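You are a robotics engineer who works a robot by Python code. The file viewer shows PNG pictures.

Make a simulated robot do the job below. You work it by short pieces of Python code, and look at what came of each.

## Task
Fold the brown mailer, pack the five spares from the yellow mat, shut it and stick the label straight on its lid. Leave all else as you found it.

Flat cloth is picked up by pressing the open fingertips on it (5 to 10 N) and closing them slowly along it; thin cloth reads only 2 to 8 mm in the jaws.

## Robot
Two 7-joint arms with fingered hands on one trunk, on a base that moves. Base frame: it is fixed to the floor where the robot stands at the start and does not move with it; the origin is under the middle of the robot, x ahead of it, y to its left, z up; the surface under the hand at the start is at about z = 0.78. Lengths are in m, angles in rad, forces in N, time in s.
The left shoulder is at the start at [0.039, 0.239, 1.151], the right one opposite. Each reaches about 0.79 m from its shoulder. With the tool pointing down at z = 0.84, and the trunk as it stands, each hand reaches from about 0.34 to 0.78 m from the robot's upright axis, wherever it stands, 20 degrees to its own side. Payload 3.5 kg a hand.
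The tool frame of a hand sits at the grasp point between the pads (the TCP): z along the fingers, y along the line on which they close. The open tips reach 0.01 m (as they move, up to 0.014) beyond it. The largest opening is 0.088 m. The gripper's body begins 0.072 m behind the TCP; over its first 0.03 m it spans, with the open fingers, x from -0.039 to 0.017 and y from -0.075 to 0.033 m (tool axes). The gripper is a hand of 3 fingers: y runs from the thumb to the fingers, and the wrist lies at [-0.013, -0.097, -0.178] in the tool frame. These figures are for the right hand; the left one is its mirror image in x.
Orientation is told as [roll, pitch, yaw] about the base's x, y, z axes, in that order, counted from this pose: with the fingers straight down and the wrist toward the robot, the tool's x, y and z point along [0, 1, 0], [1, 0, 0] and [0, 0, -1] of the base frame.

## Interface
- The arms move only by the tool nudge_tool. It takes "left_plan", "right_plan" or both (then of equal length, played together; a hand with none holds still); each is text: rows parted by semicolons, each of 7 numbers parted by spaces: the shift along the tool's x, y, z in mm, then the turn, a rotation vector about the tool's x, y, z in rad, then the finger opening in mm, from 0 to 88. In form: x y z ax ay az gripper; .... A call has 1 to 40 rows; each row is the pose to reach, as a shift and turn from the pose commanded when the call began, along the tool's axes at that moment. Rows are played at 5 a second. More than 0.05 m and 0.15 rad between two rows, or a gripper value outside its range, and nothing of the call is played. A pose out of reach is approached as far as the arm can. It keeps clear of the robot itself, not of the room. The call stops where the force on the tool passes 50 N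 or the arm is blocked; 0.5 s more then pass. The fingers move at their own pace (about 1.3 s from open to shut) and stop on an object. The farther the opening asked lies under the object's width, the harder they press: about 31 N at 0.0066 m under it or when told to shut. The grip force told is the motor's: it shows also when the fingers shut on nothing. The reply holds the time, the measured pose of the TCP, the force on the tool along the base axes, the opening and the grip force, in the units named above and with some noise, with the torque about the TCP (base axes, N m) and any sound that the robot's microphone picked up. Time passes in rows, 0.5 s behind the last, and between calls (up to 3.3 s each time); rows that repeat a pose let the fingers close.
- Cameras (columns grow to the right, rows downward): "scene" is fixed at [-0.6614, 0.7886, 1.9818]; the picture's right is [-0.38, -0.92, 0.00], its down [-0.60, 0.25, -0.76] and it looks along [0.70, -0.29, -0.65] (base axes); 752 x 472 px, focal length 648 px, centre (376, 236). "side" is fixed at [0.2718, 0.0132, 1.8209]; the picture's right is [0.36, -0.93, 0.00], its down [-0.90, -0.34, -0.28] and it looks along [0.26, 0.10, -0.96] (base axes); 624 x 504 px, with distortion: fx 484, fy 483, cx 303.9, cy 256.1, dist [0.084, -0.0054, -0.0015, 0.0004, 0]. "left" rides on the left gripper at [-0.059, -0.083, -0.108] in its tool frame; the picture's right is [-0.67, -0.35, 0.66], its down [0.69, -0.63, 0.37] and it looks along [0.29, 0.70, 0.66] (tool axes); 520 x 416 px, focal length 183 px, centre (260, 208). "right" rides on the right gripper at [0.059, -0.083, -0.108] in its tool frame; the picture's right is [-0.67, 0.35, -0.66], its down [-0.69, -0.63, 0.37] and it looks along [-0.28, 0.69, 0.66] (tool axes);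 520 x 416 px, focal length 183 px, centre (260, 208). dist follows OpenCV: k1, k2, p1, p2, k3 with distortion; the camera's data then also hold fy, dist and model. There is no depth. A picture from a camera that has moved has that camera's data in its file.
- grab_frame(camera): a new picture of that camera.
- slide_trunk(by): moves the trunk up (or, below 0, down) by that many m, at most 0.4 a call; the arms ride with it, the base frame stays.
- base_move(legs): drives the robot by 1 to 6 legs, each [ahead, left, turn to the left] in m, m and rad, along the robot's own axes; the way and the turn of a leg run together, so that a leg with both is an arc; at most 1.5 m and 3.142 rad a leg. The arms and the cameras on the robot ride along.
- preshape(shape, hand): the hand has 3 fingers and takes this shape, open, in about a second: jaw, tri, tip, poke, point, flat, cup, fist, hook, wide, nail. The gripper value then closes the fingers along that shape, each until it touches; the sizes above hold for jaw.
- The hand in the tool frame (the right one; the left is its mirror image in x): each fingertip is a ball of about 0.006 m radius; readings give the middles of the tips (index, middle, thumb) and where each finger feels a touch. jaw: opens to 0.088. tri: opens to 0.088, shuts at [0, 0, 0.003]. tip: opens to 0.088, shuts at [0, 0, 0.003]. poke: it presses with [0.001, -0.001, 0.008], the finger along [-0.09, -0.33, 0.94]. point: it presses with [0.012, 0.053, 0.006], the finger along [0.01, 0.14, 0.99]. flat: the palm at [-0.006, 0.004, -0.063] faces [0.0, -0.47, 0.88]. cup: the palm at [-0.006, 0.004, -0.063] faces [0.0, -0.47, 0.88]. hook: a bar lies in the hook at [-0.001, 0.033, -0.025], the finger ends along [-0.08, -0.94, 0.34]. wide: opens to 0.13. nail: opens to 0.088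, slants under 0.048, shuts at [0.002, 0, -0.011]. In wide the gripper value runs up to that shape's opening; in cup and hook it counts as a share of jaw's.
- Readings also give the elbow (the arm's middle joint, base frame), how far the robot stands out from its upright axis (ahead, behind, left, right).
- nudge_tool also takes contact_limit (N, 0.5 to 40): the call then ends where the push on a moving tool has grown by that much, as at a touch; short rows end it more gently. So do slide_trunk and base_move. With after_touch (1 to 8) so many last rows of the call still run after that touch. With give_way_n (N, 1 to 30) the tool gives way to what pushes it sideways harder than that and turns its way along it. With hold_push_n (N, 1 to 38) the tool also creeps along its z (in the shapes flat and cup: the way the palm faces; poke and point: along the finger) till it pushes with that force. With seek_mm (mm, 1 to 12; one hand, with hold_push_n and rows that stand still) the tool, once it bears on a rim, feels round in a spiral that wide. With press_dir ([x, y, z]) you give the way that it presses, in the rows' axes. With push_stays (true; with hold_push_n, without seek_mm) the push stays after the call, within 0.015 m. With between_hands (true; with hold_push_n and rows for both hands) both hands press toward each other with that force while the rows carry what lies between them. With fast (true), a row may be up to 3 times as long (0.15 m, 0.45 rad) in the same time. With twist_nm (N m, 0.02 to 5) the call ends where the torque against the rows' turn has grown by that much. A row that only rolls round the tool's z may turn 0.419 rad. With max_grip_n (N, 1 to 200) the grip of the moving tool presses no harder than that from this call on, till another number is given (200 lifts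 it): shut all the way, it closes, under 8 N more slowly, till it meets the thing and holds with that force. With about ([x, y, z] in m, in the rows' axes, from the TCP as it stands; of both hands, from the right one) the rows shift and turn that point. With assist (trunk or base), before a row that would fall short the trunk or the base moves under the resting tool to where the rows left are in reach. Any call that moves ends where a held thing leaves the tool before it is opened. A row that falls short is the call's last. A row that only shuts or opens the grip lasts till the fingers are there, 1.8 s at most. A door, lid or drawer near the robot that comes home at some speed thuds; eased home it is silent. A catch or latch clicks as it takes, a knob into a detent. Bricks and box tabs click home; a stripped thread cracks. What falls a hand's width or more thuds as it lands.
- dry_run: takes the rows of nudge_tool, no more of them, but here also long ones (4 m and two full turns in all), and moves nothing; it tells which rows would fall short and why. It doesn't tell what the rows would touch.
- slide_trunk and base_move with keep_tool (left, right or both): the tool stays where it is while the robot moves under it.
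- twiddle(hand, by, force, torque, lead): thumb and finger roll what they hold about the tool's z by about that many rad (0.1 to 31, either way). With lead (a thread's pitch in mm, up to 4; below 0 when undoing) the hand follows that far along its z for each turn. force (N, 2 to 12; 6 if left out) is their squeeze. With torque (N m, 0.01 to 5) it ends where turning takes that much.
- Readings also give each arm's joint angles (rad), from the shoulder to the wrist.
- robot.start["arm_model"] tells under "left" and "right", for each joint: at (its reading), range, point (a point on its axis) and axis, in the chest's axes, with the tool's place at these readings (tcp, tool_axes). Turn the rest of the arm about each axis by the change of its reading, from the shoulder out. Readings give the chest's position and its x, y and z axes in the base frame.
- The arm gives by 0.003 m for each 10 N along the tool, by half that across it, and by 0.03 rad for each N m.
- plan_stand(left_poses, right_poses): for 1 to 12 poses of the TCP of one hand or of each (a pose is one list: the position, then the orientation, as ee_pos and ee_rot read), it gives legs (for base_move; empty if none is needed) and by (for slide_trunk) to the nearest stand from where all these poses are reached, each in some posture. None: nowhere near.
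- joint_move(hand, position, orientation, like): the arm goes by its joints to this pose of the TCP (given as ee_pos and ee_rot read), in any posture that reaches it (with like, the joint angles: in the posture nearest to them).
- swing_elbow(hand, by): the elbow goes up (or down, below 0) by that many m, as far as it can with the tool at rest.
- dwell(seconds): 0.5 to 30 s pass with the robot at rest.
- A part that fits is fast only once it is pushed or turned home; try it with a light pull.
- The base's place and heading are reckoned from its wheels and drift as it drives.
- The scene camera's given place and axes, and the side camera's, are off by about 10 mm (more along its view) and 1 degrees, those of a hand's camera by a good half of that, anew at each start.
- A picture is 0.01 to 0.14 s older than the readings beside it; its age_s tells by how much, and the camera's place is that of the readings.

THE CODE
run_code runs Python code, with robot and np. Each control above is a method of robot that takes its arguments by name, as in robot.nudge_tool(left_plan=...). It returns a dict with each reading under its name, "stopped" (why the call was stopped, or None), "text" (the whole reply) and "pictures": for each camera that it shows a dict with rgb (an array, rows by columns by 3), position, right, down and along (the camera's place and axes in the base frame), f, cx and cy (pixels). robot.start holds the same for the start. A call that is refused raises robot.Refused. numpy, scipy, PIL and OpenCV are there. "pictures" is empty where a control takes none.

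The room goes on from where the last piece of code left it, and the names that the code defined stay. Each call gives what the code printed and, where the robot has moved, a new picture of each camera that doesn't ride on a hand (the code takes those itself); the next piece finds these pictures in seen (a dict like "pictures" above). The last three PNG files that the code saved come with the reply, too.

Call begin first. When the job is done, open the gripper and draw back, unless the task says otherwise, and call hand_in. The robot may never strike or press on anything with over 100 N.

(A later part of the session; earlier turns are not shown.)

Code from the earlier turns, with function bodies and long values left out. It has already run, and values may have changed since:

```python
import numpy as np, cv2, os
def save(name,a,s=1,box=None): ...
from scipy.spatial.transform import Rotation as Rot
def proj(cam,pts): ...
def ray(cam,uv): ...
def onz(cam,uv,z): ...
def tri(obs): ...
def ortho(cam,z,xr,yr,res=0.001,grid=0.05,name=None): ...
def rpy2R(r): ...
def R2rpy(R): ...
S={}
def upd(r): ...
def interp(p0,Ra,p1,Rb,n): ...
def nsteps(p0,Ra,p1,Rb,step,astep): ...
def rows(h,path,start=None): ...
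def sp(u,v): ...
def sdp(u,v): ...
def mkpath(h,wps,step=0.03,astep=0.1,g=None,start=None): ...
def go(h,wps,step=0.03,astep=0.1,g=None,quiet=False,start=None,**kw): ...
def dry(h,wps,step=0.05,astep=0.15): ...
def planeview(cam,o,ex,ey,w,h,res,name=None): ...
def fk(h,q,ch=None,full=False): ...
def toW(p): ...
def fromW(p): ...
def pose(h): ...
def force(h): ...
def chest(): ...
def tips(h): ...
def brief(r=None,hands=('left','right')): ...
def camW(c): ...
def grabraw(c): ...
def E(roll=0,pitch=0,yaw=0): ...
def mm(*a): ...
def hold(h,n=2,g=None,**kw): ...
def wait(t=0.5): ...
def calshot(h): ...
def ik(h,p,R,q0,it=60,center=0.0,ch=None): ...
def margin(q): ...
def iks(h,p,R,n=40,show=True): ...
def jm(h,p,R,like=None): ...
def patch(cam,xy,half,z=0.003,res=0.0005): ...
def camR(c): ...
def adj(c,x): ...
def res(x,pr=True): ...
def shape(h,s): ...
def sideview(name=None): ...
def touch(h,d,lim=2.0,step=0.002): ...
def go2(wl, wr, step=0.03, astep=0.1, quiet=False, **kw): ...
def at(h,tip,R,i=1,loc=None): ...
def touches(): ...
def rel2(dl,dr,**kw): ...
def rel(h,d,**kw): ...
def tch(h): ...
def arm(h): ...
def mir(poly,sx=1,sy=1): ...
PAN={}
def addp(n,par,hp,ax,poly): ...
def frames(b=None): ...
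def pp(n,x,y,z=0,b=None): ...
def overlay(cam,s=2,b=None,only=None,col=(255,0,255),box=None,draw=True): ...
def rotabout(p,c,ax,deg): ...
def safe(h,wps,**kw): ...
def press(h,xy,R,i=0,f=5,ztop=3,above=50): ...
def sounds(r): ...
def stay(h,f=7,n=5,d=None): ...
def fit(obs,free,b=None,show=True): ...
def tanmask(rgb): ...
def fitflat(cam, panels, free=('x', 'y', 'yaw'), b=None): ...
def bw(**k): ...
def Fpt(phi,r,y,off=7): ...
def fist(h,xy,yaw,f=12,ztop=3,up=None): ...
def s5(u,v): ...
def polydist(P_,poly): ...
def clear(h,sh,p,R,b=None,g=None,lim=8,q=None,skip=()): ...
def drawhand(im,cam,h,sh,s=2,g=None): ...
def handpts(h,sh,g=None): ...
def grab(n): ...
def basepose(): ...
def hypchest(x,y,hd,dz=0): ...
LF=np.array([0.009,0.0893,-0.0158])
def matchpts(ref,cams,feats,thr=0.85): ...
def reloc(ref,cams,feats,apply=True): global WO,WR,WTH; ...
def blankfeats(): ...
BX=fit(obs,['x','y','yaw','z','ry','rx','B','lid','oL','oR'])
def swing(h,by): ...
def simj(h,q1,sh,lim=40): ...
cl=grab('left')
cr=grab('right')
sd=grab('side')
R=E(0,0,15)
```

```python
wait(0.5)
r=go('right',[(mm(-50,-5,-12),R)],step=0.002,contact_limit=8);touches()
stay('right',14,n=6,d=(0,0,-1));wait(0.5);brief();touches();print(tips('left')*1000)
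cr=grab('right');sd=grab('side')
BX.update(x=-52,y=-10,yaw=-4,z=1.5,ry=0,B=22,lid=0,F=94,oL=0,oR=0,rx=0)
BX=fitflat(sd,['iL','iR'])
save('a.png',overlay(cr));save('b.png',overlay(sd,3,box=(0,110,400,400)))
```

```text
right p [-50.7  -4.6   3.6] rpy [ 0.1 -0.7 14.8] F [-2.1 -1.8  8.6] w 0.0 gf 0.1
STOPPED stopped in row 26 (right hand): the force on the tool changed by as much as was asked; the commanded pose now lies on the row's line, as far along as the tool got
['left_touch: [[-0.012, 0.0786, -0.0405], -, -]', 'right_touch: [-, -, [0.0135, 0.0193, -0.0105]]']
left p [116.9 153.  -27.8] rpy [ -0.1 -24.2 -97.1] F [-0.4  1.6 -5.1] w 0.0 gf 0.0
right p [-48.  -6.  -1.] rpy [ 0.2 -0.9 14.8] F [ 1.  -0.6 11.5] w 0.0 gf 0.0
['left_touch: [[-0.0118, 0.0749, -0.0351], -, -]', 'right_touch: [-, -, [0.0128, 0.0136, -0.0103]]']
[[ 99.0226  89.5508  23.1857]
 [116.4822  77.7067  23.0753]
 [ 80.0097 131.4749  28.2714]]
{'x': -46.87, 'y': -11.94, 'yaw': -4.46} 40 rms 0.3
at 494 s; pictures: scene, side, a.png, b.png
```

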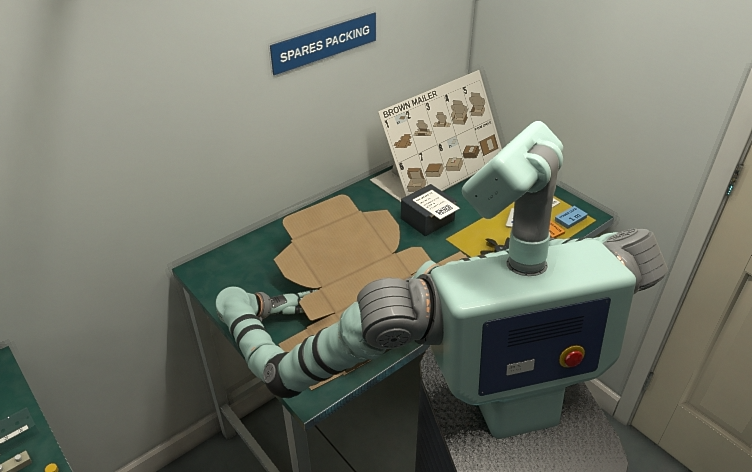

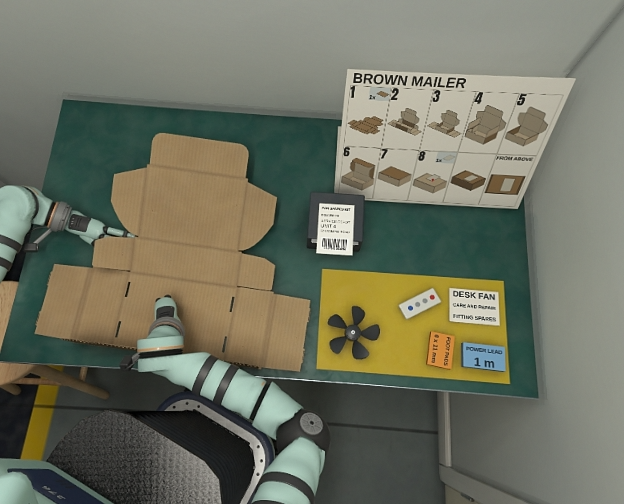

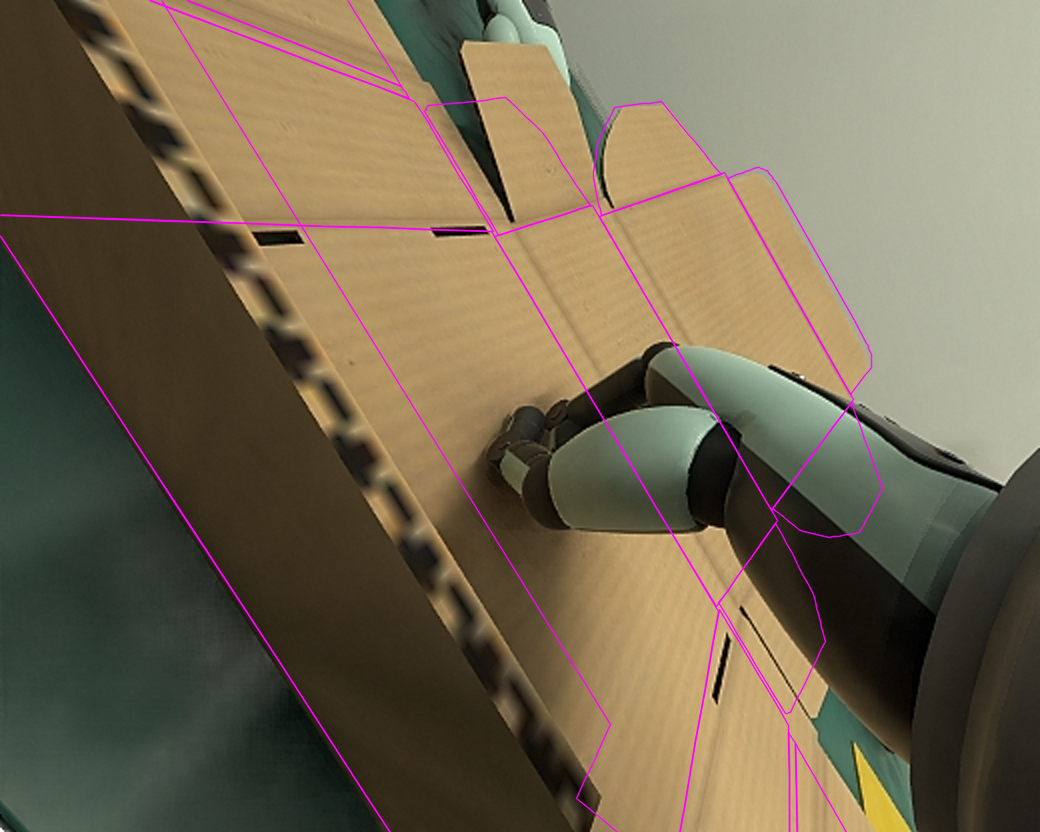

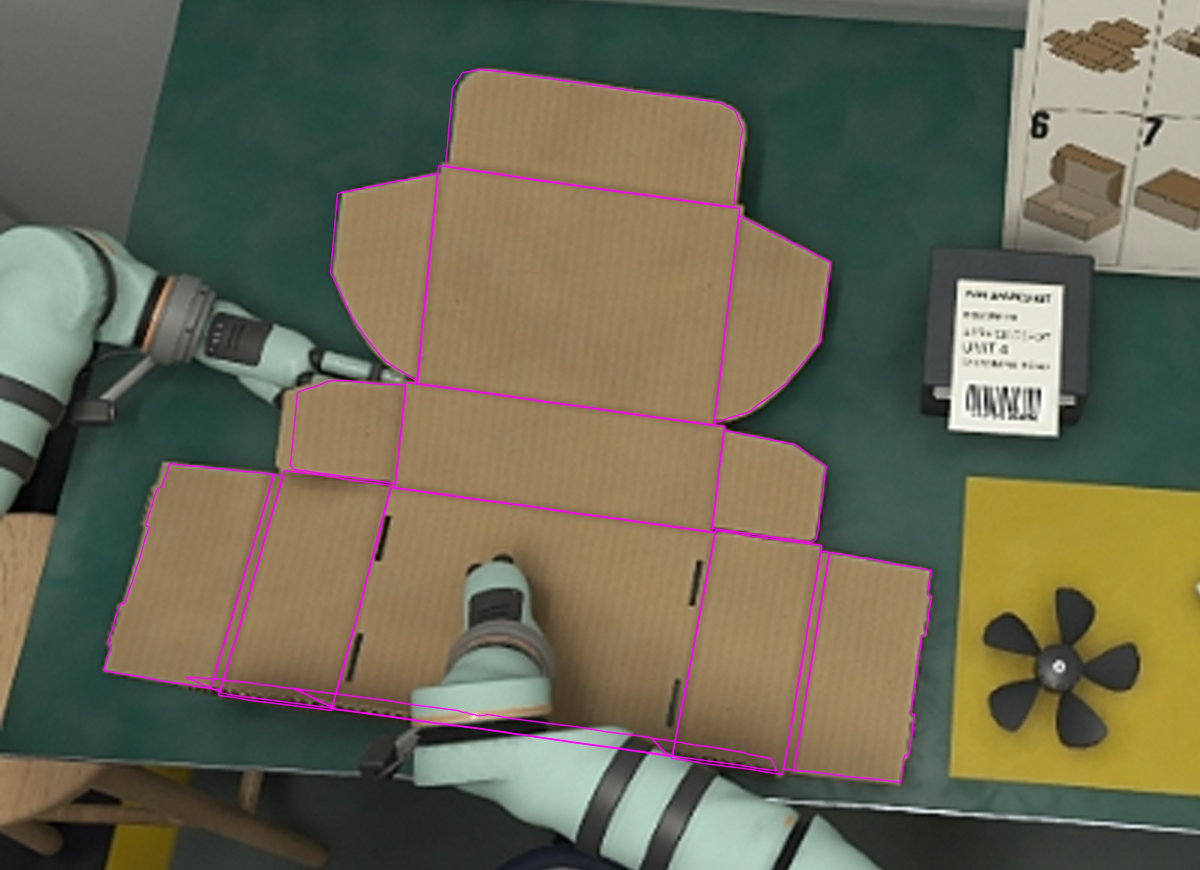

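```python
stay('right',22,n=10,d=(0,0,-1));wait(1);brief();touches();print(tips('left')*1000)
sd=grab('side');cr=grab('right');BX=fitflat(sd,['iL','iR'])
BX.update(B=25,eBL=8)
save('a.png',overlay(cr));save('b.png',overlay(sd,3,box=(0,110,400,400)))
def Bpt(phi,r,y,off=7,lid=0): 
    b=bw(B=phi,lid=lid);return pp('B' if r<79 else 'lid',81.5+r,y,-off,b)
def Rb(roll,pit,yaw):  # hand turned with the back wall by roll (deg) about the hinge
    return Rot.from_euler('z',BX['yaw'],degrees=True).as_matrix()@Rot.from_euler('y',-roll,degrees=True).as_matrix()@E(0,pit,yaw)
for phi,r_,y,ro,pit,yw in [(30,88,85,10,-28,-96),(40,95,80,22,-31,-97),(50,100,80,30,-32,-100),(65,100,80,40,-32,-104),(80,100,80,50,-32,-108)]:
    p,R=at('left',Bpt(phi,r_,y),Rb(ro,pit,yw),loc=LF);q,e,pts=ik('left',p,R,S['left_joint angles'],center=0.2)
    print(phi,np.round(q,2),round(e,4),clear('left','flat',p,R,bw(B=phi,eBL=0),q=q,lim=6))
```

```text
left p [116.8 152.  -24.9] rpy [ -0.2 -24.6 -96.9] F [ 1.9 -0.5 -2.9] w 0.0 gf 0.0
right p [-48.9  -4.3  -9.4] rpy [ 0.5 -1.2 14.7] F [ 1.2 -1.2 21.3] w 0.0 gf 0.0
['left_touch: [[-0.0129, 0.0833, -0.0269], -, [-0.0411, 0.0519, -0.04]]', 'right_touch: [-, -, [0.013, 0.0142, -0.0122]]']
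[[ 99.962   87.8572  28.2972]
 [116.7583  76.9833  26.407 ]
 [ 79.0168 129.8554  30.0613]]
{'x': -48.73, 'y': -12.71, 'yaw': -4.5} 50 rms 0.46
30 [ 0.41  0.55  0.32  1.1   2.18 -1.94 -1.16] 0.0 middle1~lid:-8 index2~B:-7 middle2~lid:-7 index1~B:-5 middle1~wL:-5 index1~eBL:-3 index1~lid:-3 index2~lid:-3 middle0~wL:-3 thumb0~eBL:-2 index0~eBL:-1 index1~wL:-1 index2~wL:-1 thumb1~eBL:-1 thumb2~eBL:-1 index2~eBL:1 index0~B:3 index0~wL:3 middle0~lid:3 middle2~wL:3 middle2~B:4 middle1~B:5 palm~wL:6
40 [ 0.39  0.52  0.36  1.18  2.17 -1.9  -1.33] 0.0 index2~lid:-8 middle1~lid:-8 middle2~lid:-7 index1~lid:-6 index1~wL:-6 index2~B:-6 middle0~wL:-6 middle1~wL:-6 thumb1~eBL:-6 index1~B:-5 thumb0~eBL:-5 thumb2~eBL:-5 index0~wL:-4 palm~wL:-3 index2~wL:-2 middle0~lid:-2 index0~B:0 index1~eBL:0 index0~eBL:1 index0~lid:5
50 [ 0.37  0.55  0.34  1.26  2.19 -1.88 -1.41] 0.0 middle0~wL:-9 index2~lid:-8 middle1~lid:-8 palm~wL:-8 index1~lid:-7 middle1~wL:-7 index0~wL:-6 index1~wL:-6 middle2~lid:-6 thumb1~eBL:-6 thumb2~eBL:-6 index2~wL:-3 middle0~lid:-2 index2~B:-1 index1~B:1 thumb0~eBL:3 index0~lid:5
65 [ 0.29  0.59  0.31  1.44  2.19 -1.81 -1.51] 0.0 middle0~wL:-9 middle1~wL:-9 middle1~lid:-8 index1~lid:-7 index2~lid:-7 palm~wL:-7 index0~wL:-6 index1~wL:-6 middle2~lid:-5 thumb2~eBL:-5 index2~wL:-4 middle0~lid:-3 thumb1~eBL:-3 index2~B:0 index1~B:4 index0~lid:6
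80 [ 0.21  0.62  0.3   1.63  2.16 -1.72 -1.61] 0.0 index0~wL:-9 index1~wL:-8 index1~lid:-7 index2~lid:-7 middle0~wL:-7 middle1~lid:-7 middle1~wL:-7 index2~wL:-5 palm~wL:-5 middle0~lid:-4 middle2~lid:-4 thumb2~eBL:-4 index2~B:1 thumb1~eBL:3
at 498 s; pictures: scene, side, a.png, b.png
```

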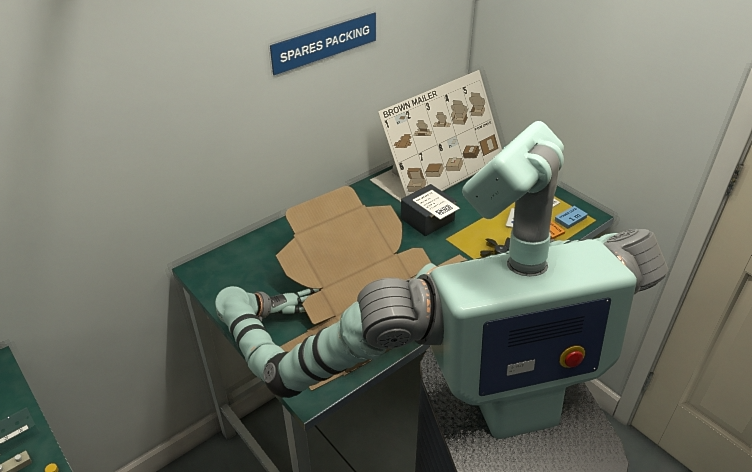

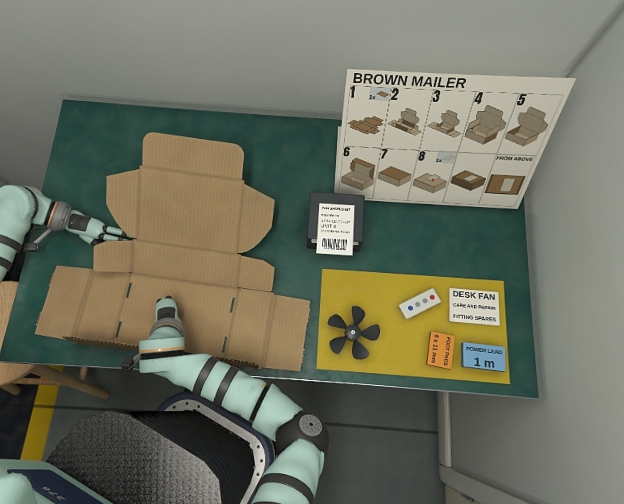

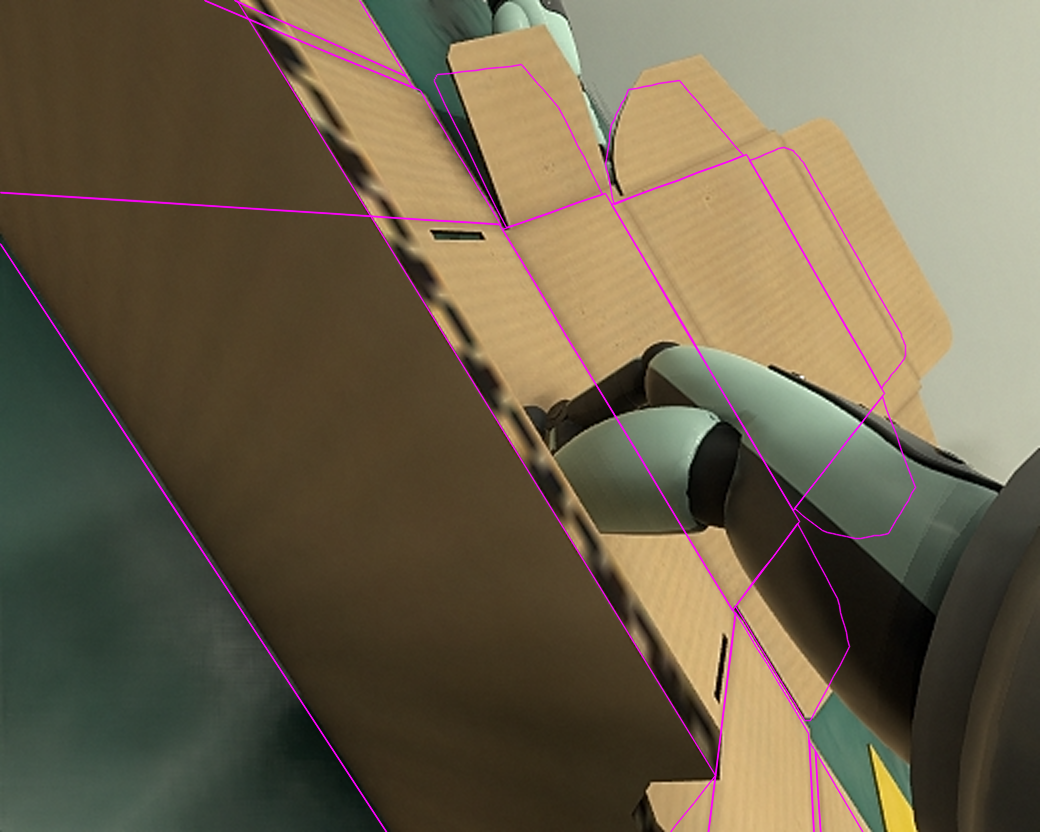

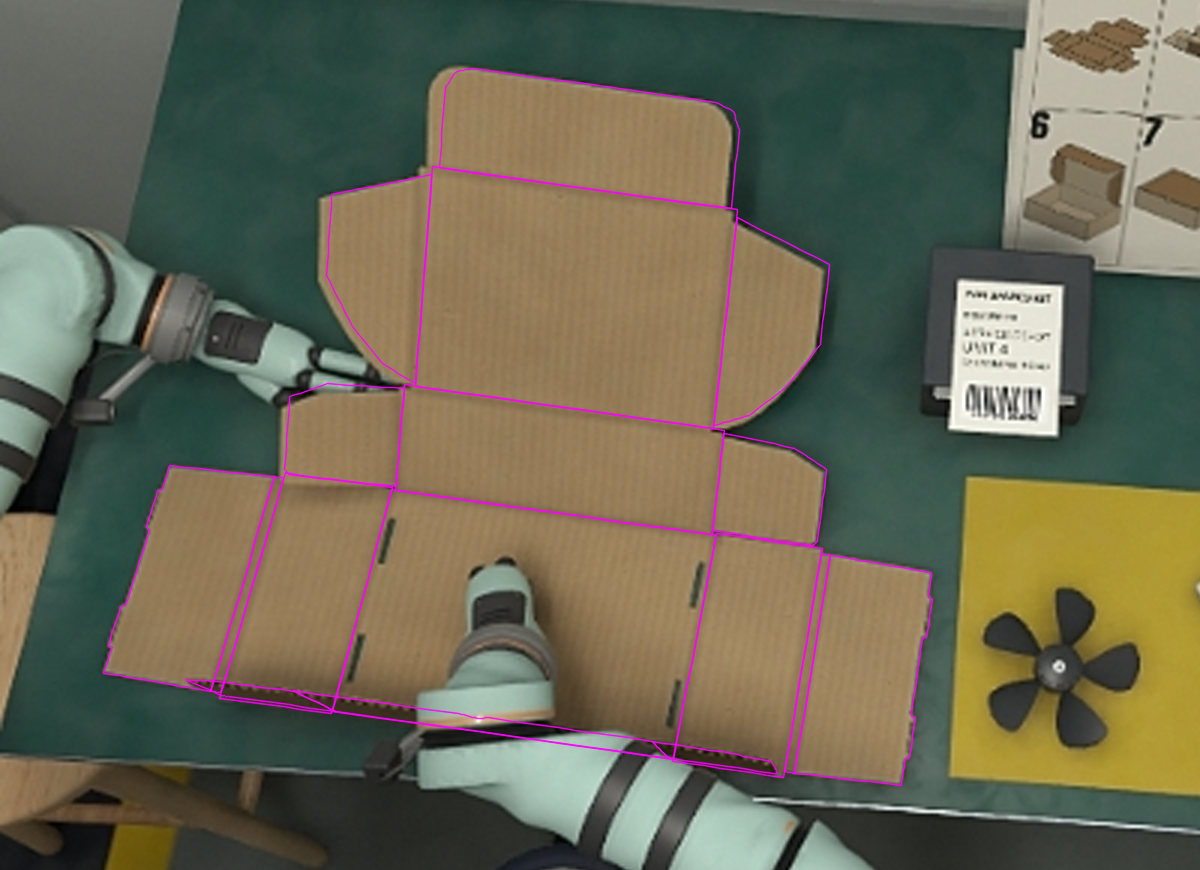

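```python
BX=fit([(cr,'lid',(319.5,110),(773/2,128/2)),(cr,'B',(160.5,116),(620/2,193/2)),(cr,'eBL',(88,196),(453/2,45/2)),(cr,'eBL',(142,196),(542/2,26/2))],['B','lid','eBL'])
def dists(h,sh,p,R,b,names,g=None):
    pts,rad,lab=HP(h,sh,g);W=p+pts@R.T;Fr=frames(b)
    return {n:(polydist((W-Fr[n][1])@Fr[n][0],PAN[n]['poly'])-rad) for n in names},W,rad,lab
import functools,itertools
HP=functools.lru_cache(None)(handpts)
def contactB(phi,r_,y,R,lid=-3):
    b=bw(B=phi,eBL=0,lid=lid);n='B' if r_<79 else 'lid';Rn,t=frames(b)[n]
    pts,rad,lab=HP('left','flat',None);p=at('left',pp(n,81.5+r_,y,0,b),R,loc=LF)[0]
    L=(p+pts@R.T-t)@Rn;m=(L[:,1]<0.112)
    top=(L[:,2]+rad+0.0015);k=np.argmax(np.where(m,top,-1));p=p-Rn[:,2]*top[k]
    return p,b,lab[k],L[k]*1000
def searchB(phi,r_,y,rolls,pits=(-34,-28,-22,-16,-10),yaws=(-92,-98,-104,-110,-116),top=3):
    out=[]
    for ro,pit,yw in itertools.product(rolls,pits,yaws):
        R=Rb(ro,pit,yw);p,b,l,Lk=contactB(phi,r_,y,R)
        d,W,rad,lab=dists('left','flat',p,R,b,['eBL','wL','iL','oL'])
        far=np.array([not(x.startswith('middle2') or x.startswith('index2')) for x in lab])
        ce=min(d['eBL'][far].min(),d['wL'][far].min());ct=(W[:,2]-rad).min()-0.003
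        if ce<0.0 or ct<0.006: continue
        out.append((min(ce,0.004)*1000+min(ct,0.012)*300+(yw+90)*0.1,ro,pit,yw,l,round(ce*1000),round(ct*1000),p,R))
    out.sort(key=lambda a:-a[0])
    for o in out[:top]:
        q,e,pts=ik('left',o[-2],o[-1],S['left_joint angles'],center=0.2);print(phi,o[1:7],np.round(q,2),round(e,3))
    return out
for phi,r_ in [(34,90),(45,95),(60,95),(75,90),(90,75),(105,68),(120,68)]:
    searchB(phi,r_,85,range(0,min(phi,90)+11,10))
```

```text
{'B': 28.1, 'lid': 3.3, 'eBL': 22.1} res [ 0.1  0.1 -5.  -1.5 -3.7 -2.6 -1.3  0. ]
60 (0, -34, -116, np.str_('index2'), 0, 38) [ 0.79  0.64  0.13  0.48  2.6  -2.57 -0.98] 0.0
60 (0, -28, -116, np.str_('index2'), 0, 59) [ 0.71  0.7   0.    0.7   2.59 -2.4  -0.98] 0.0
75 (0, -28, -116, np.str_('index2'), 2, 68) [ 0.59  0.75 -0.06  0.94  2.65 -2.28 -0.95] 0.0
75 (0, -28, -110, np.str_('index2'), 1, 67) [ 0.48  0.74  0.04  1.07  2.56 -2.16 -0.93] 0.0
75 (0, -22, -116, np.str_('index2'), 2, 74) [ 0.57  0.81 -0.1   1.05  2.58 -2.19 -0.95] 0.0
90 (0, -16, -116, np.str_('index2'), 3, 68) [ 0.47  0.89 -0.15  1.28  2.5  -2.03 -0.94] 0.0
90 (0, -16, -110, np.str_('index2'), 2, 68) [ 0.38  0.87 -0.06  1.38  2.43 -1.94 -0.89] 0.0
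90 (0, -22, -104, np.str_('index2'), 2, 68) [ 0.3   0.78  0.07  1.39  2.4  -1.92 -0.88] 0.0
105 (0, -16, -98, np.str_('index2'), 3, 65) [ 0.15  0.83  0.08  1.64  2.25 -1.72 -0.8 ] 0.0
105 (0, -16, -104, np.str_('index2'), 3, 64) [ 0.22  0.86  0.02  1.55  2.33 -1.81 -0.85] 0.0
105 (0, -22, -98, np.str_('index2'), 3, 65) [ 0.15  0.75  0.13  1.57  2.31 -1.78 -0.85] 0.0
120 (0, -28, -98, np.str_('index2'), 3, 56) [ 0.09  0.67  0.18  1.57  2.37 -1.81 -0.9 ] 0.0
120 (0, -28, -92, np.str_('index2'), 2, 57) [ 0.02  0.63  0.23  1.66  2.28 -1.72 -0.88] 0.0
120 (10, -22, -98, np.str_('index2'), 3, 61) [ 0.04  0.72  0.18  1.71  2.21 -1.66 -1.  ] 0.0
at 498 s; pictures: none, as the robot has not moved
```

```python
def evalB(phi,r_,y,ro,pit,yw,lid=0):
    R=Rb(ro,pit,yw);p,b,l,Lk=contactB(phi,r_,y,R,lid);res_=[]
    for n in('eBL','wL'):
        for a in range(0,40,2):
            bb=dict(b);bb[n]=a;Rn,t=frames(bb)[n];pts,rad,lab=HP('left','flat',None);L=(p+pts@R.T-t)@Rn
            Lf=L.copy();Lf[:,2]=0;inside=(polydist(Lf,PAN[n]['poly'])+0.0015<rad*0.7)&(L[:,1]>(0.125 if n=='eBL' else 0.117))
            if not inside.any() or (L[inside,2]+rad[inside]+0.0015).max()<0.0005: break
        res_.append(a)
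    pts,rad,lab=HP('left','flat',None);W=p+pts@R.T
    return p,R,res_,round(((W[:,2]-rad).min())*1000),l
for phi in (32,40,50,60):
    out=[]
    for r_,ro,pit,yw in itertools.product((90,105,120),(0,10,20,30),(-34,-28,-22),(-92,-100,-108)):
        p,R,a,ct,l=evalB(phi,r_,85,ro,pit,yw)
        if ct>=8: out.append((max(a)+0.2*sum(a),r_,ro,pit,yw,a,ct,str(l),p,R))
    out.sort(key=lambda a:a[0])
    for o in out[:4]:
        q,e,pts=ik('left',o[-2],o[-1],S['left_joint angles'],center=0.2);print(phi,o[1:8],np.round(q,2),round(e,3))
```

```text
32 (105, 0, -34, -108, [0, 4], 11, 'index2') [ 0.96  0.64  1.14  0.06  1.3  -2.3  -1.41] 0.024
32 (120, 0, -34, -100, [0, 4], 17, 'index1') [ 0.81  0.56  0.64  0.39  2.   -2.33 -1.16] 0.0
32 (120, 0, -34, -108, [0, 4], 19, 'index2') [ 0.98  0.66  1.12  0.03  1.28 -2.26 -1.43] 0.034
32 (105, 0, -28, -108, [0, 6], 30, 'index1') [ 0.95  0.6   0.81  0.2   1.63 -2.36 -1.3 ] 0.002
40 (105, 0, -34, -108, [0, 0], 23, 'index2') [ 0.93  0.6   0.78  0.2   1.82 -2.46 -1.22] 0.003
40 (105, 0, -28, -108, [0, 2], 43, 'index1') [ 0.77  0.61  0.31  0.53  2.26 -2.37 -1.06] 0.0
40 (120, 0, -34, -100, [0, 2], 31, 'index1') [ 0.68  0.57  0.42  0.65  2.27 -2.29 -1.02] 0.0
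40 (105, 10, -34, -108, [0, 6], 24, 'index2') [ 0.74  0.59  0.38  0.56  2.25 -2.35 -1.22] 0.0
50 (105, 0, -34, -100, [0, 0], 36, 'index1') [ 0.54  0.58  0.3   0.88  2.4  -2.2  -0.97] 0.0
50 (105, 0, -34, -108, [0, 0], 38, 'index2') [ 0.71  0.61  0.27  0.6   2.45 -2.42 -0.99] 0.0
50 (105, 0, -28, -108, [0, 0], 58, 'index1') [ 0.66  0.66  0.16  0.76  2.43 -2.29 -0.98] 0.0
50 (105, 10, -34, -108, [0, 0], 38, 'index2') [ 0.64  0.62  0.24  0.77  2.41 -2.27 -1.14] 0.0
60 (90, 0, -22, -108, [0, 0], 64, 'index1') [ 0.53  0.74  0.04  1.05  2.43 -2.12 -0.94] 0.0
60 (105, 0, -34, -100, [0, 0], 48, 'index1') [ 0.47  0.61  0.25  1.02  2.45 -2.14 -0.92] 0.0
60 (105, 0, -34, -108, [0, 0], 50, 'index2') [ 0.6   0.65  0.16  0.81  2.57 -2.32 -0.94] 0.0
60 (105, 0, -28, -108, [0, 0], 71, 'index1') [ 0.57  0.7   0.09  0.93  2.51 -2.22 -0.93] 0.0
at 498 s; pictures: none, as the robot has not moved
```

```python
def Bpose(phi,r_,pit,yw,y=85,lid=0):
    R=Rb(0,pit,yw);return (contactB(phi,r_,y,R,lid)[0],R)
plan=[(34,100,-30,-98),(42,105,-32,-101),(52,102,-30,-104),(63,93,-25,-108),(75,82,-20,-110),(88,73,-16,-108)]
print(dry('left',[Bpose(*a) for a in plan]))
for a in plan:
    r=go('left',[Bpose(*a)],step=0.004,astep=0.02,quiet=True)
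    print(a[0],np.round(tips('left')[0]*1000,1),np.round(force('left'),1),np.round(force('right'),1),np.round(pose('right')[0][2]*1000,1),tch('left'))
    if r['stopped'] or np.linalg.norm(force('left'))>10: break
wait(0.5);cr=grab('right');sd=grab('side');BX=fitflat(sd,['iL','iR']);BX.update(B=88,lid=0,eBL=0)
for a in (112,118,124): print(a,clear('right','fist',*pose('right'),bw(B=a,lid=2),q=S['right_joint angles'],lim=25,skip=('base','F')))
save('a.png',overlay(cr));save('b.png',overlay(sd,3,box=(0,110,400,400)))
```

```text
every row is in reach
left fingertips at the last pose, as now bent (base frame): [[0.408, 0.441, 0.855], [0.425, 0.431, 0.853], [0.387, 0.482, 0.863]]
34 [116.3  73.4  47.5] [ 1.6  0.2 -3.1] [ 2.  -1.4 22.4] -8.7 [[-0.014, 0.0641, -0.0574], None, None]
42 [113.   72.5  55.4] [ 1.4  0.2 -2.5] [ 2.6 -2.1 21.6] -9.0 [[-0.0135, 0.0832, -0.0257], None, [-0.0403, 0.0521, -0.0386]]
52 [105.1  75.4  72.9] [ 1.1 -1.2 -4. ] [ 3.9 -0.5 22.3] -8.9 [[-0.0151, 0.0755, -0.0386], None, None]
63 [86.9 75.8 76.4] [ 3.6 -1.6  0.1] [ 3.7 -1.4 21.7] -8.8 [[-0.0129, 0.0856, -0.0242], None, None]
75 [67.  80.2 76.5] [3.  0.6 0.1] [ 2.4 -0.6 22.3] -8.7 [[-0.014, 0.0864, -0.0196], None, None]
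88 [47.  79.  78.5] [3.  0.3 0.8] [ 2.  -1.8 22.8] -8.7 [[-0.0141, 0.0882, -0.0233], None, None]
{'x': -48.81, 'y': -12.68, 'yaw': -4.5} 49 rms 0.4
112 thumb2~table:1 thumb1~table:5 middle0~table:7 middle1~table:7 index0~table:10 index1~table:10 middle2~table:12 index2~table:14 middle0~B:18 middle0~lid:18 palm~B:18 palm~lid:18 index0~B:23 index0~lid:23
118 thumb2~table:1 thumb1~table:5 middle0~table:7 middle1~table:7 index0~table:10 index1~table:10 middle0~B:10 middle0~lid:10 palm~B:10 palm~lid:10 middle2~table:12 index2~table:14 wrist~lid:14 index0~B:15 index0~lid:15 wrist~tuck:15
124 wrist~lid:-10 wrist~tuck:-10 palm~lid:1 thumb2~table:1 forearm~lid:2 forearm~tuck:2 middle0~B:2 middle0~lid:2 palm~B:2 thumb1~table:5 index0~lid:6 index0~B:7 middle0~table:7 middle1~table:7 index0~table:10 index1~table:10 ring~lid:10 middle2~table:12 index2~table:14 forearm~wR:20 ring~tuck:21
at 508 s; pictures: scene, side, a.png, b.png
```

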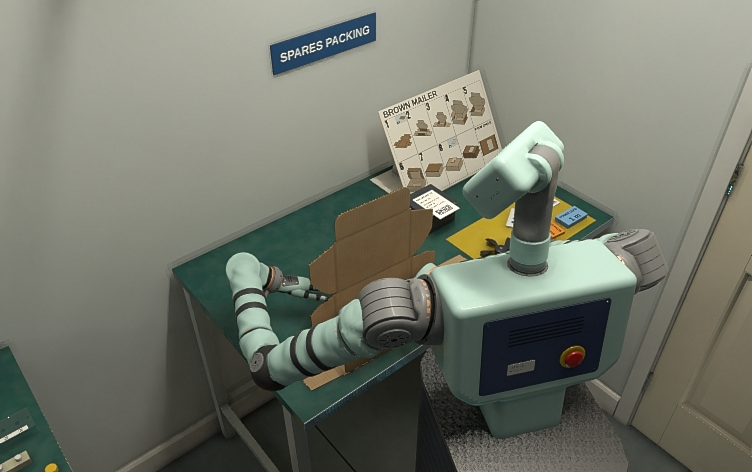

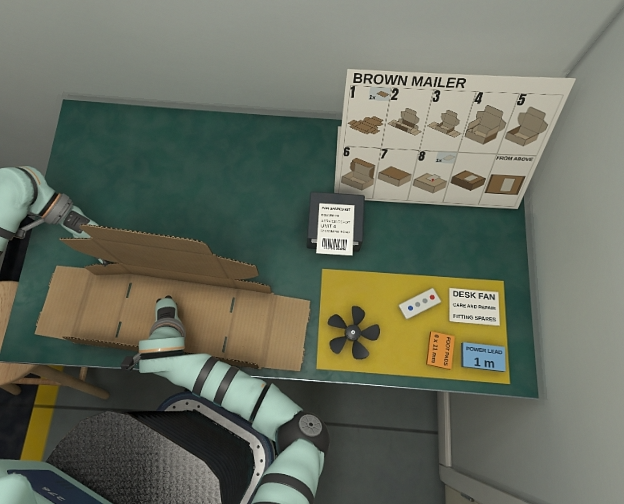

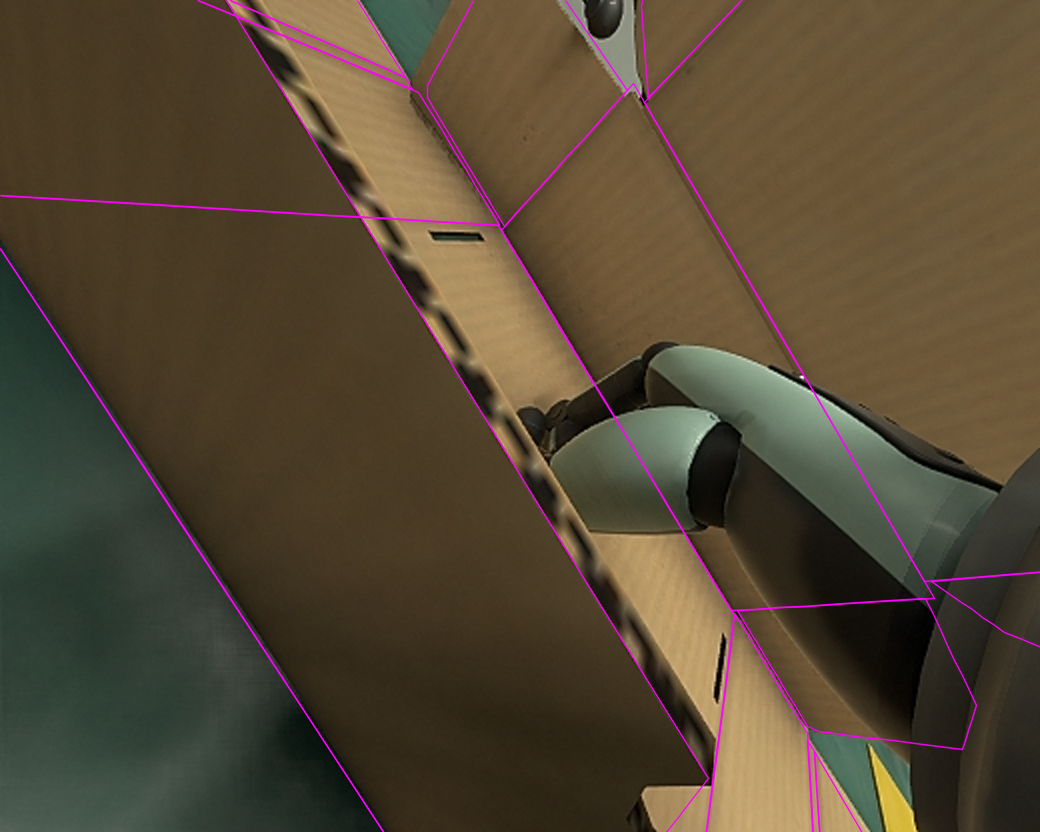

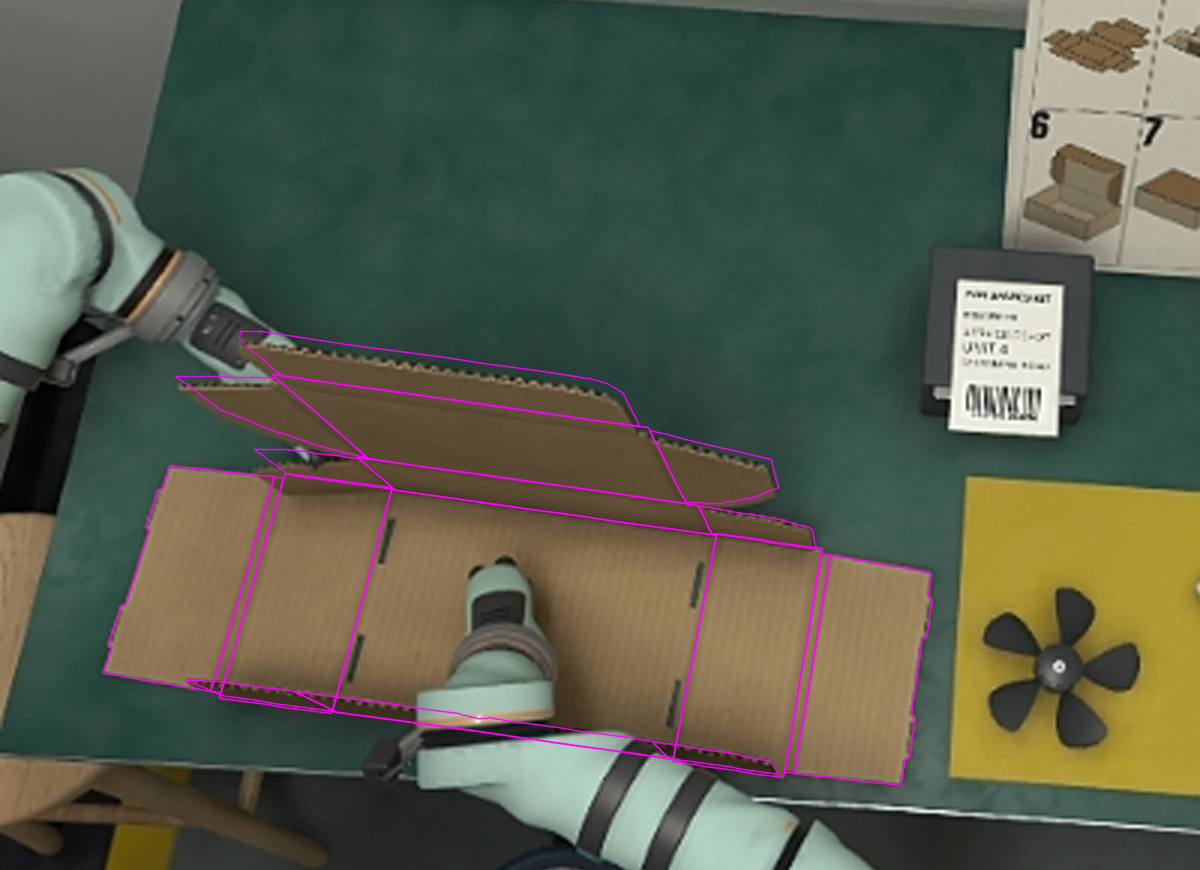

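```python
for a in [(98,66,-16,-104),(107,64,-18,-102),(115,64,-20,-100)]:
    r=go('left',[Bpose(*a)],step=0.004,astep=0.02,quiet=True)
    print(a[0],np.round(tips('left')[0]*1000,1),np.round(force('left'),1),np.round(force('right'),1),np.round(pose('right')[0][2]*1000,1),tch('left'))
    if r['stopped'] or np.linalg.norm(force('left'))>10: break
sd1=grab('side');wait(1)
go('left',[Bpose(*a) for a in [(100,66,-16,-104),(85,70,-16,-108),(72,70,-18,-110)]],step=0.004,astep=0.02,quiet=True);wait(1.5);touches()
sd=grab('side');cr=grab('right')
bx=(0,190,330,400)
save('a.png',overlay(sd1,3,bw(B=116),box=bx));save('b.png',overlay(sd,3,bw(B=85),box=bx))
```

```text
98 [35.3 79.1 76.6] [3.  3.4 5.3] [ 1.6 -2.7 22.1] -8.8 [[-0.0154, 0.0884, -0.0239], None, None]
107 [26.4 79.2 77.8] [5.3 3.  6.3] [ 2.2 -1.3 22.9] -8.4 [[-0.0124, 0.0891, -0.024], None, None]
115 [14.7 80.3 75.1] [ 2.7  1.2 11.1] [ 2.8 -1.2 23. ] -7.3 [[-0.0142, 0.087, -0.0215], None, None]
['left_touch: [[-0.0143, 0.086, -0.0257], -, [-0.0294, 0.0306, -0.043]]', 'right_touch: [-, -, [0.0125, 0.0133, -0.0108]]']
at 519 s; pictures: scene, side, a.png, b.png
```

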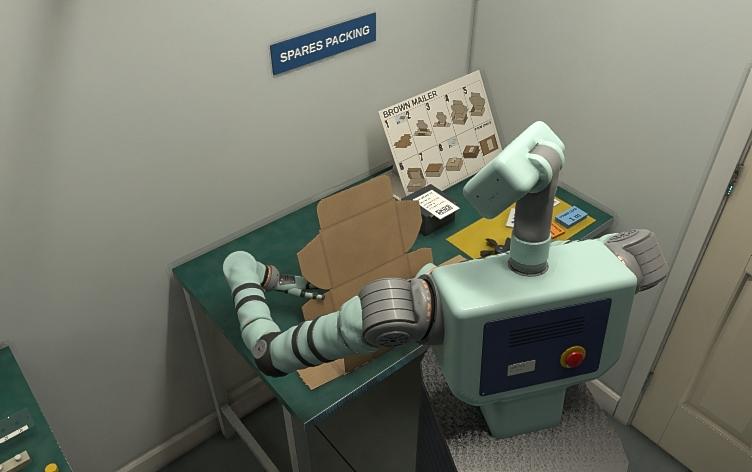

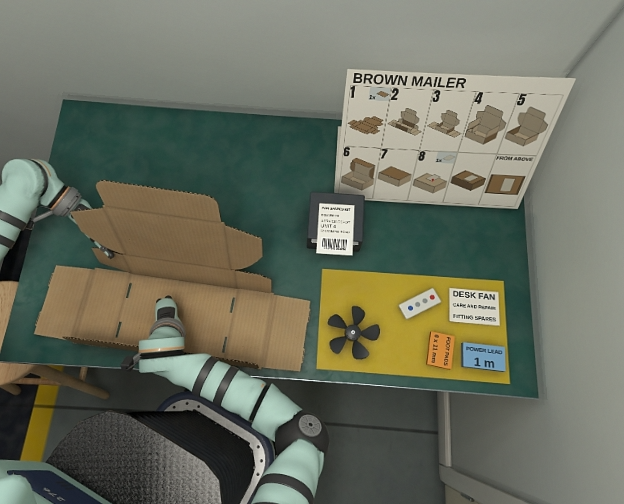

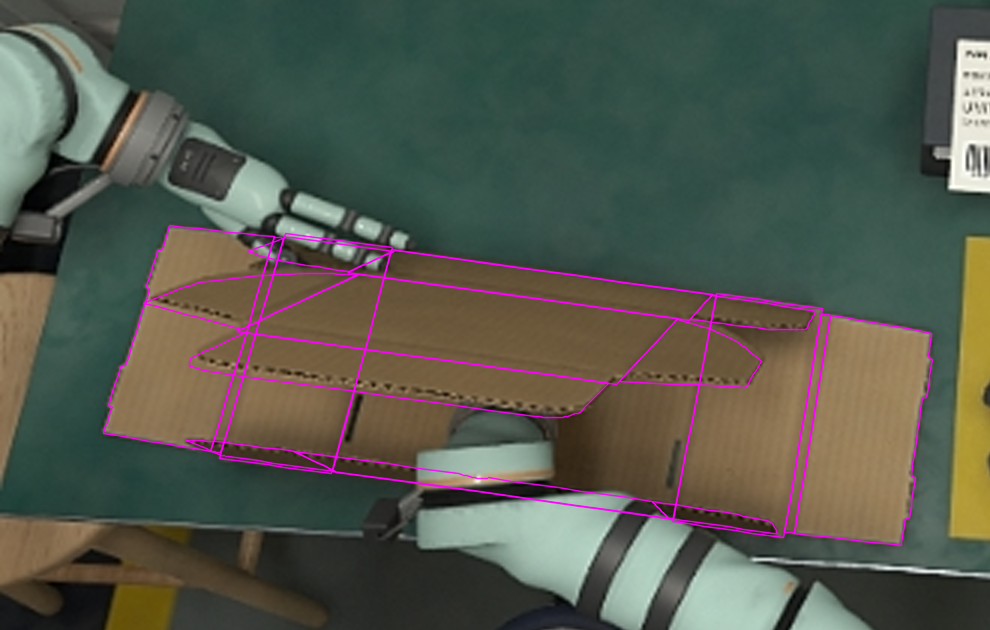

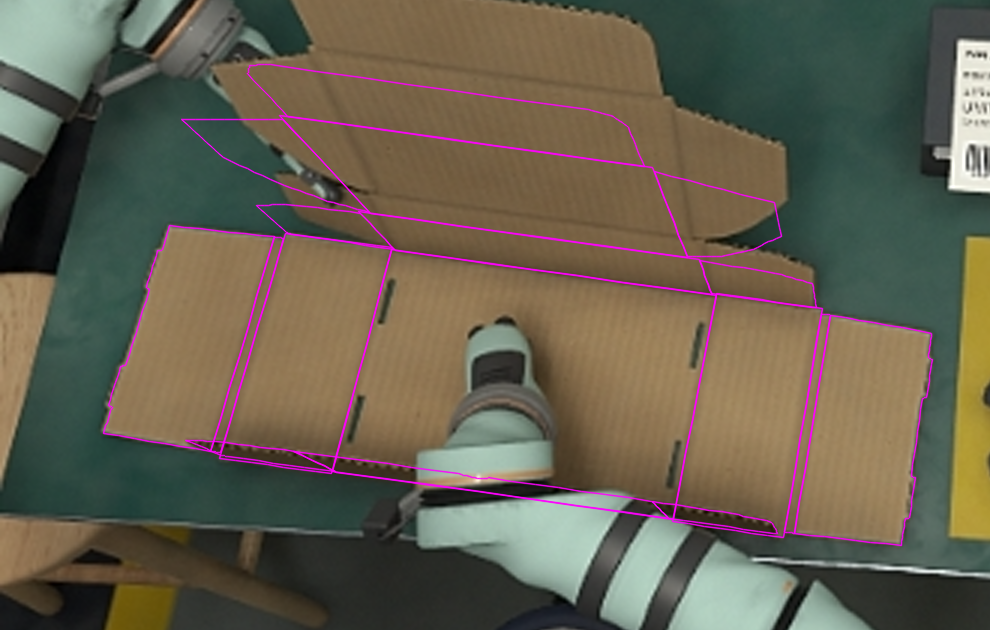

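```python
brief();print(tips('left')*1000,S['left_fingertips']);arm('left')
b=bw(B=70,eBL=-10)
print(clear('left','flat',*pose('left'),b,q=S['left_joint angles'],lim=15))
for a in [(98,66,-16,-104),(107,64,-18,-102),(115,64,-20,-100)]:
    p,R=Bpose(*a);q=ik('left',p,R,S['left_joint angles'])[0];print(a,clear('left','flat',p,R,bw(B=a[0]+1,eBL=0),q=q,lim=15))
save('a.png',overlay(cr,2,b));cl=grab('left');save('b.png',overlay(cl,2,b));save('c.png',overlay(sd,6,b,box=(40,160,200,290),draw=False))
```

```text
left p [105.5 138.7  19. ] rpy [  -0.9  -17.2 -114.4] F [ 4.8  0.3 10.5] w 0.0808 gf 0.1
right p [-49.1  -4.7  -8.3] rpy [ 0.4 -1.1 14.7] F [ 2.6 -0.8 20.5] w 0.0 gf 0.0
[[ 67.8446  77.6912  66.5896]
 [ 80.5812  61.5736  60.1917]
 [ 60.3858 121.4076  70.9308]] [[-0.0095, 0.082, -0.0243], [0.0089, 0.0891, -0.0157], [-0.0346, 0.0482, -0.0389]]
left q [0.463, 0.785, -0.023, 1.21, 2.4, -2.058, -0.895] elbow [-101.  339.  175.] wrist [176. 263. 164.]
index1~B:-1 index2~B:-1 index1~eBL:0 index1~lid:0 index2~lid:0 index0~wL:1 index1~wL:1 index2~wL:1 thumb2~eBL:1 thumb1~eBL:2 index0~eBL:3 index2~eBL:3 index0~B:5 index0~lid:10 palm~wL:11 middle1~B:12 middle1~lid:12 middle2~B:12 middle2~lid:12 middle0~wL:13 middle1~wL:13 middle0~lid:14 thumb0~eBL:14 thumb2~wL:15
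(98, 66, -16, -104) index2~B:1 thumb2~eBL:1 index1~B:4 index1~lid:4 index2~lid:4 index1~wL:5 index2~wL:5 thumb1~eBL:5 index1~eBL:6 index2~eBL:7 thumb2~wL:7 index0~wL:9 index0~B:11 index0~eBL:11 thumb1~wL:11 index0~lid:15
(107, 64, -18, -102) index2~B:1 thumb2~eBL:1 index1~B:5 index1~lid:5 index2~lid:5 thumb1~eBL:5 thumb2~wL:5 index1~wL:6 index2~wL:6 index1~eBL:7 index2~eBL:7 index0~wL:10 index0~eBL:11 thumb1~wL:11 index0~B:12
(115, 64, -20, -100) index2~B:1 thumb2~wL:3 index2~lid:4 thumb2~eBL:4 index1~B:5 index1~lid:5 index1~wL:6 index2~wL:6 thumb1~eBL:6 index1~eBL:7 index2~eBL:8 thumb1~wL:10 index0~eBL:11 index0~wL:11 index0~B:12
at 519 s; pictures: a.png, b.png, c.png
```

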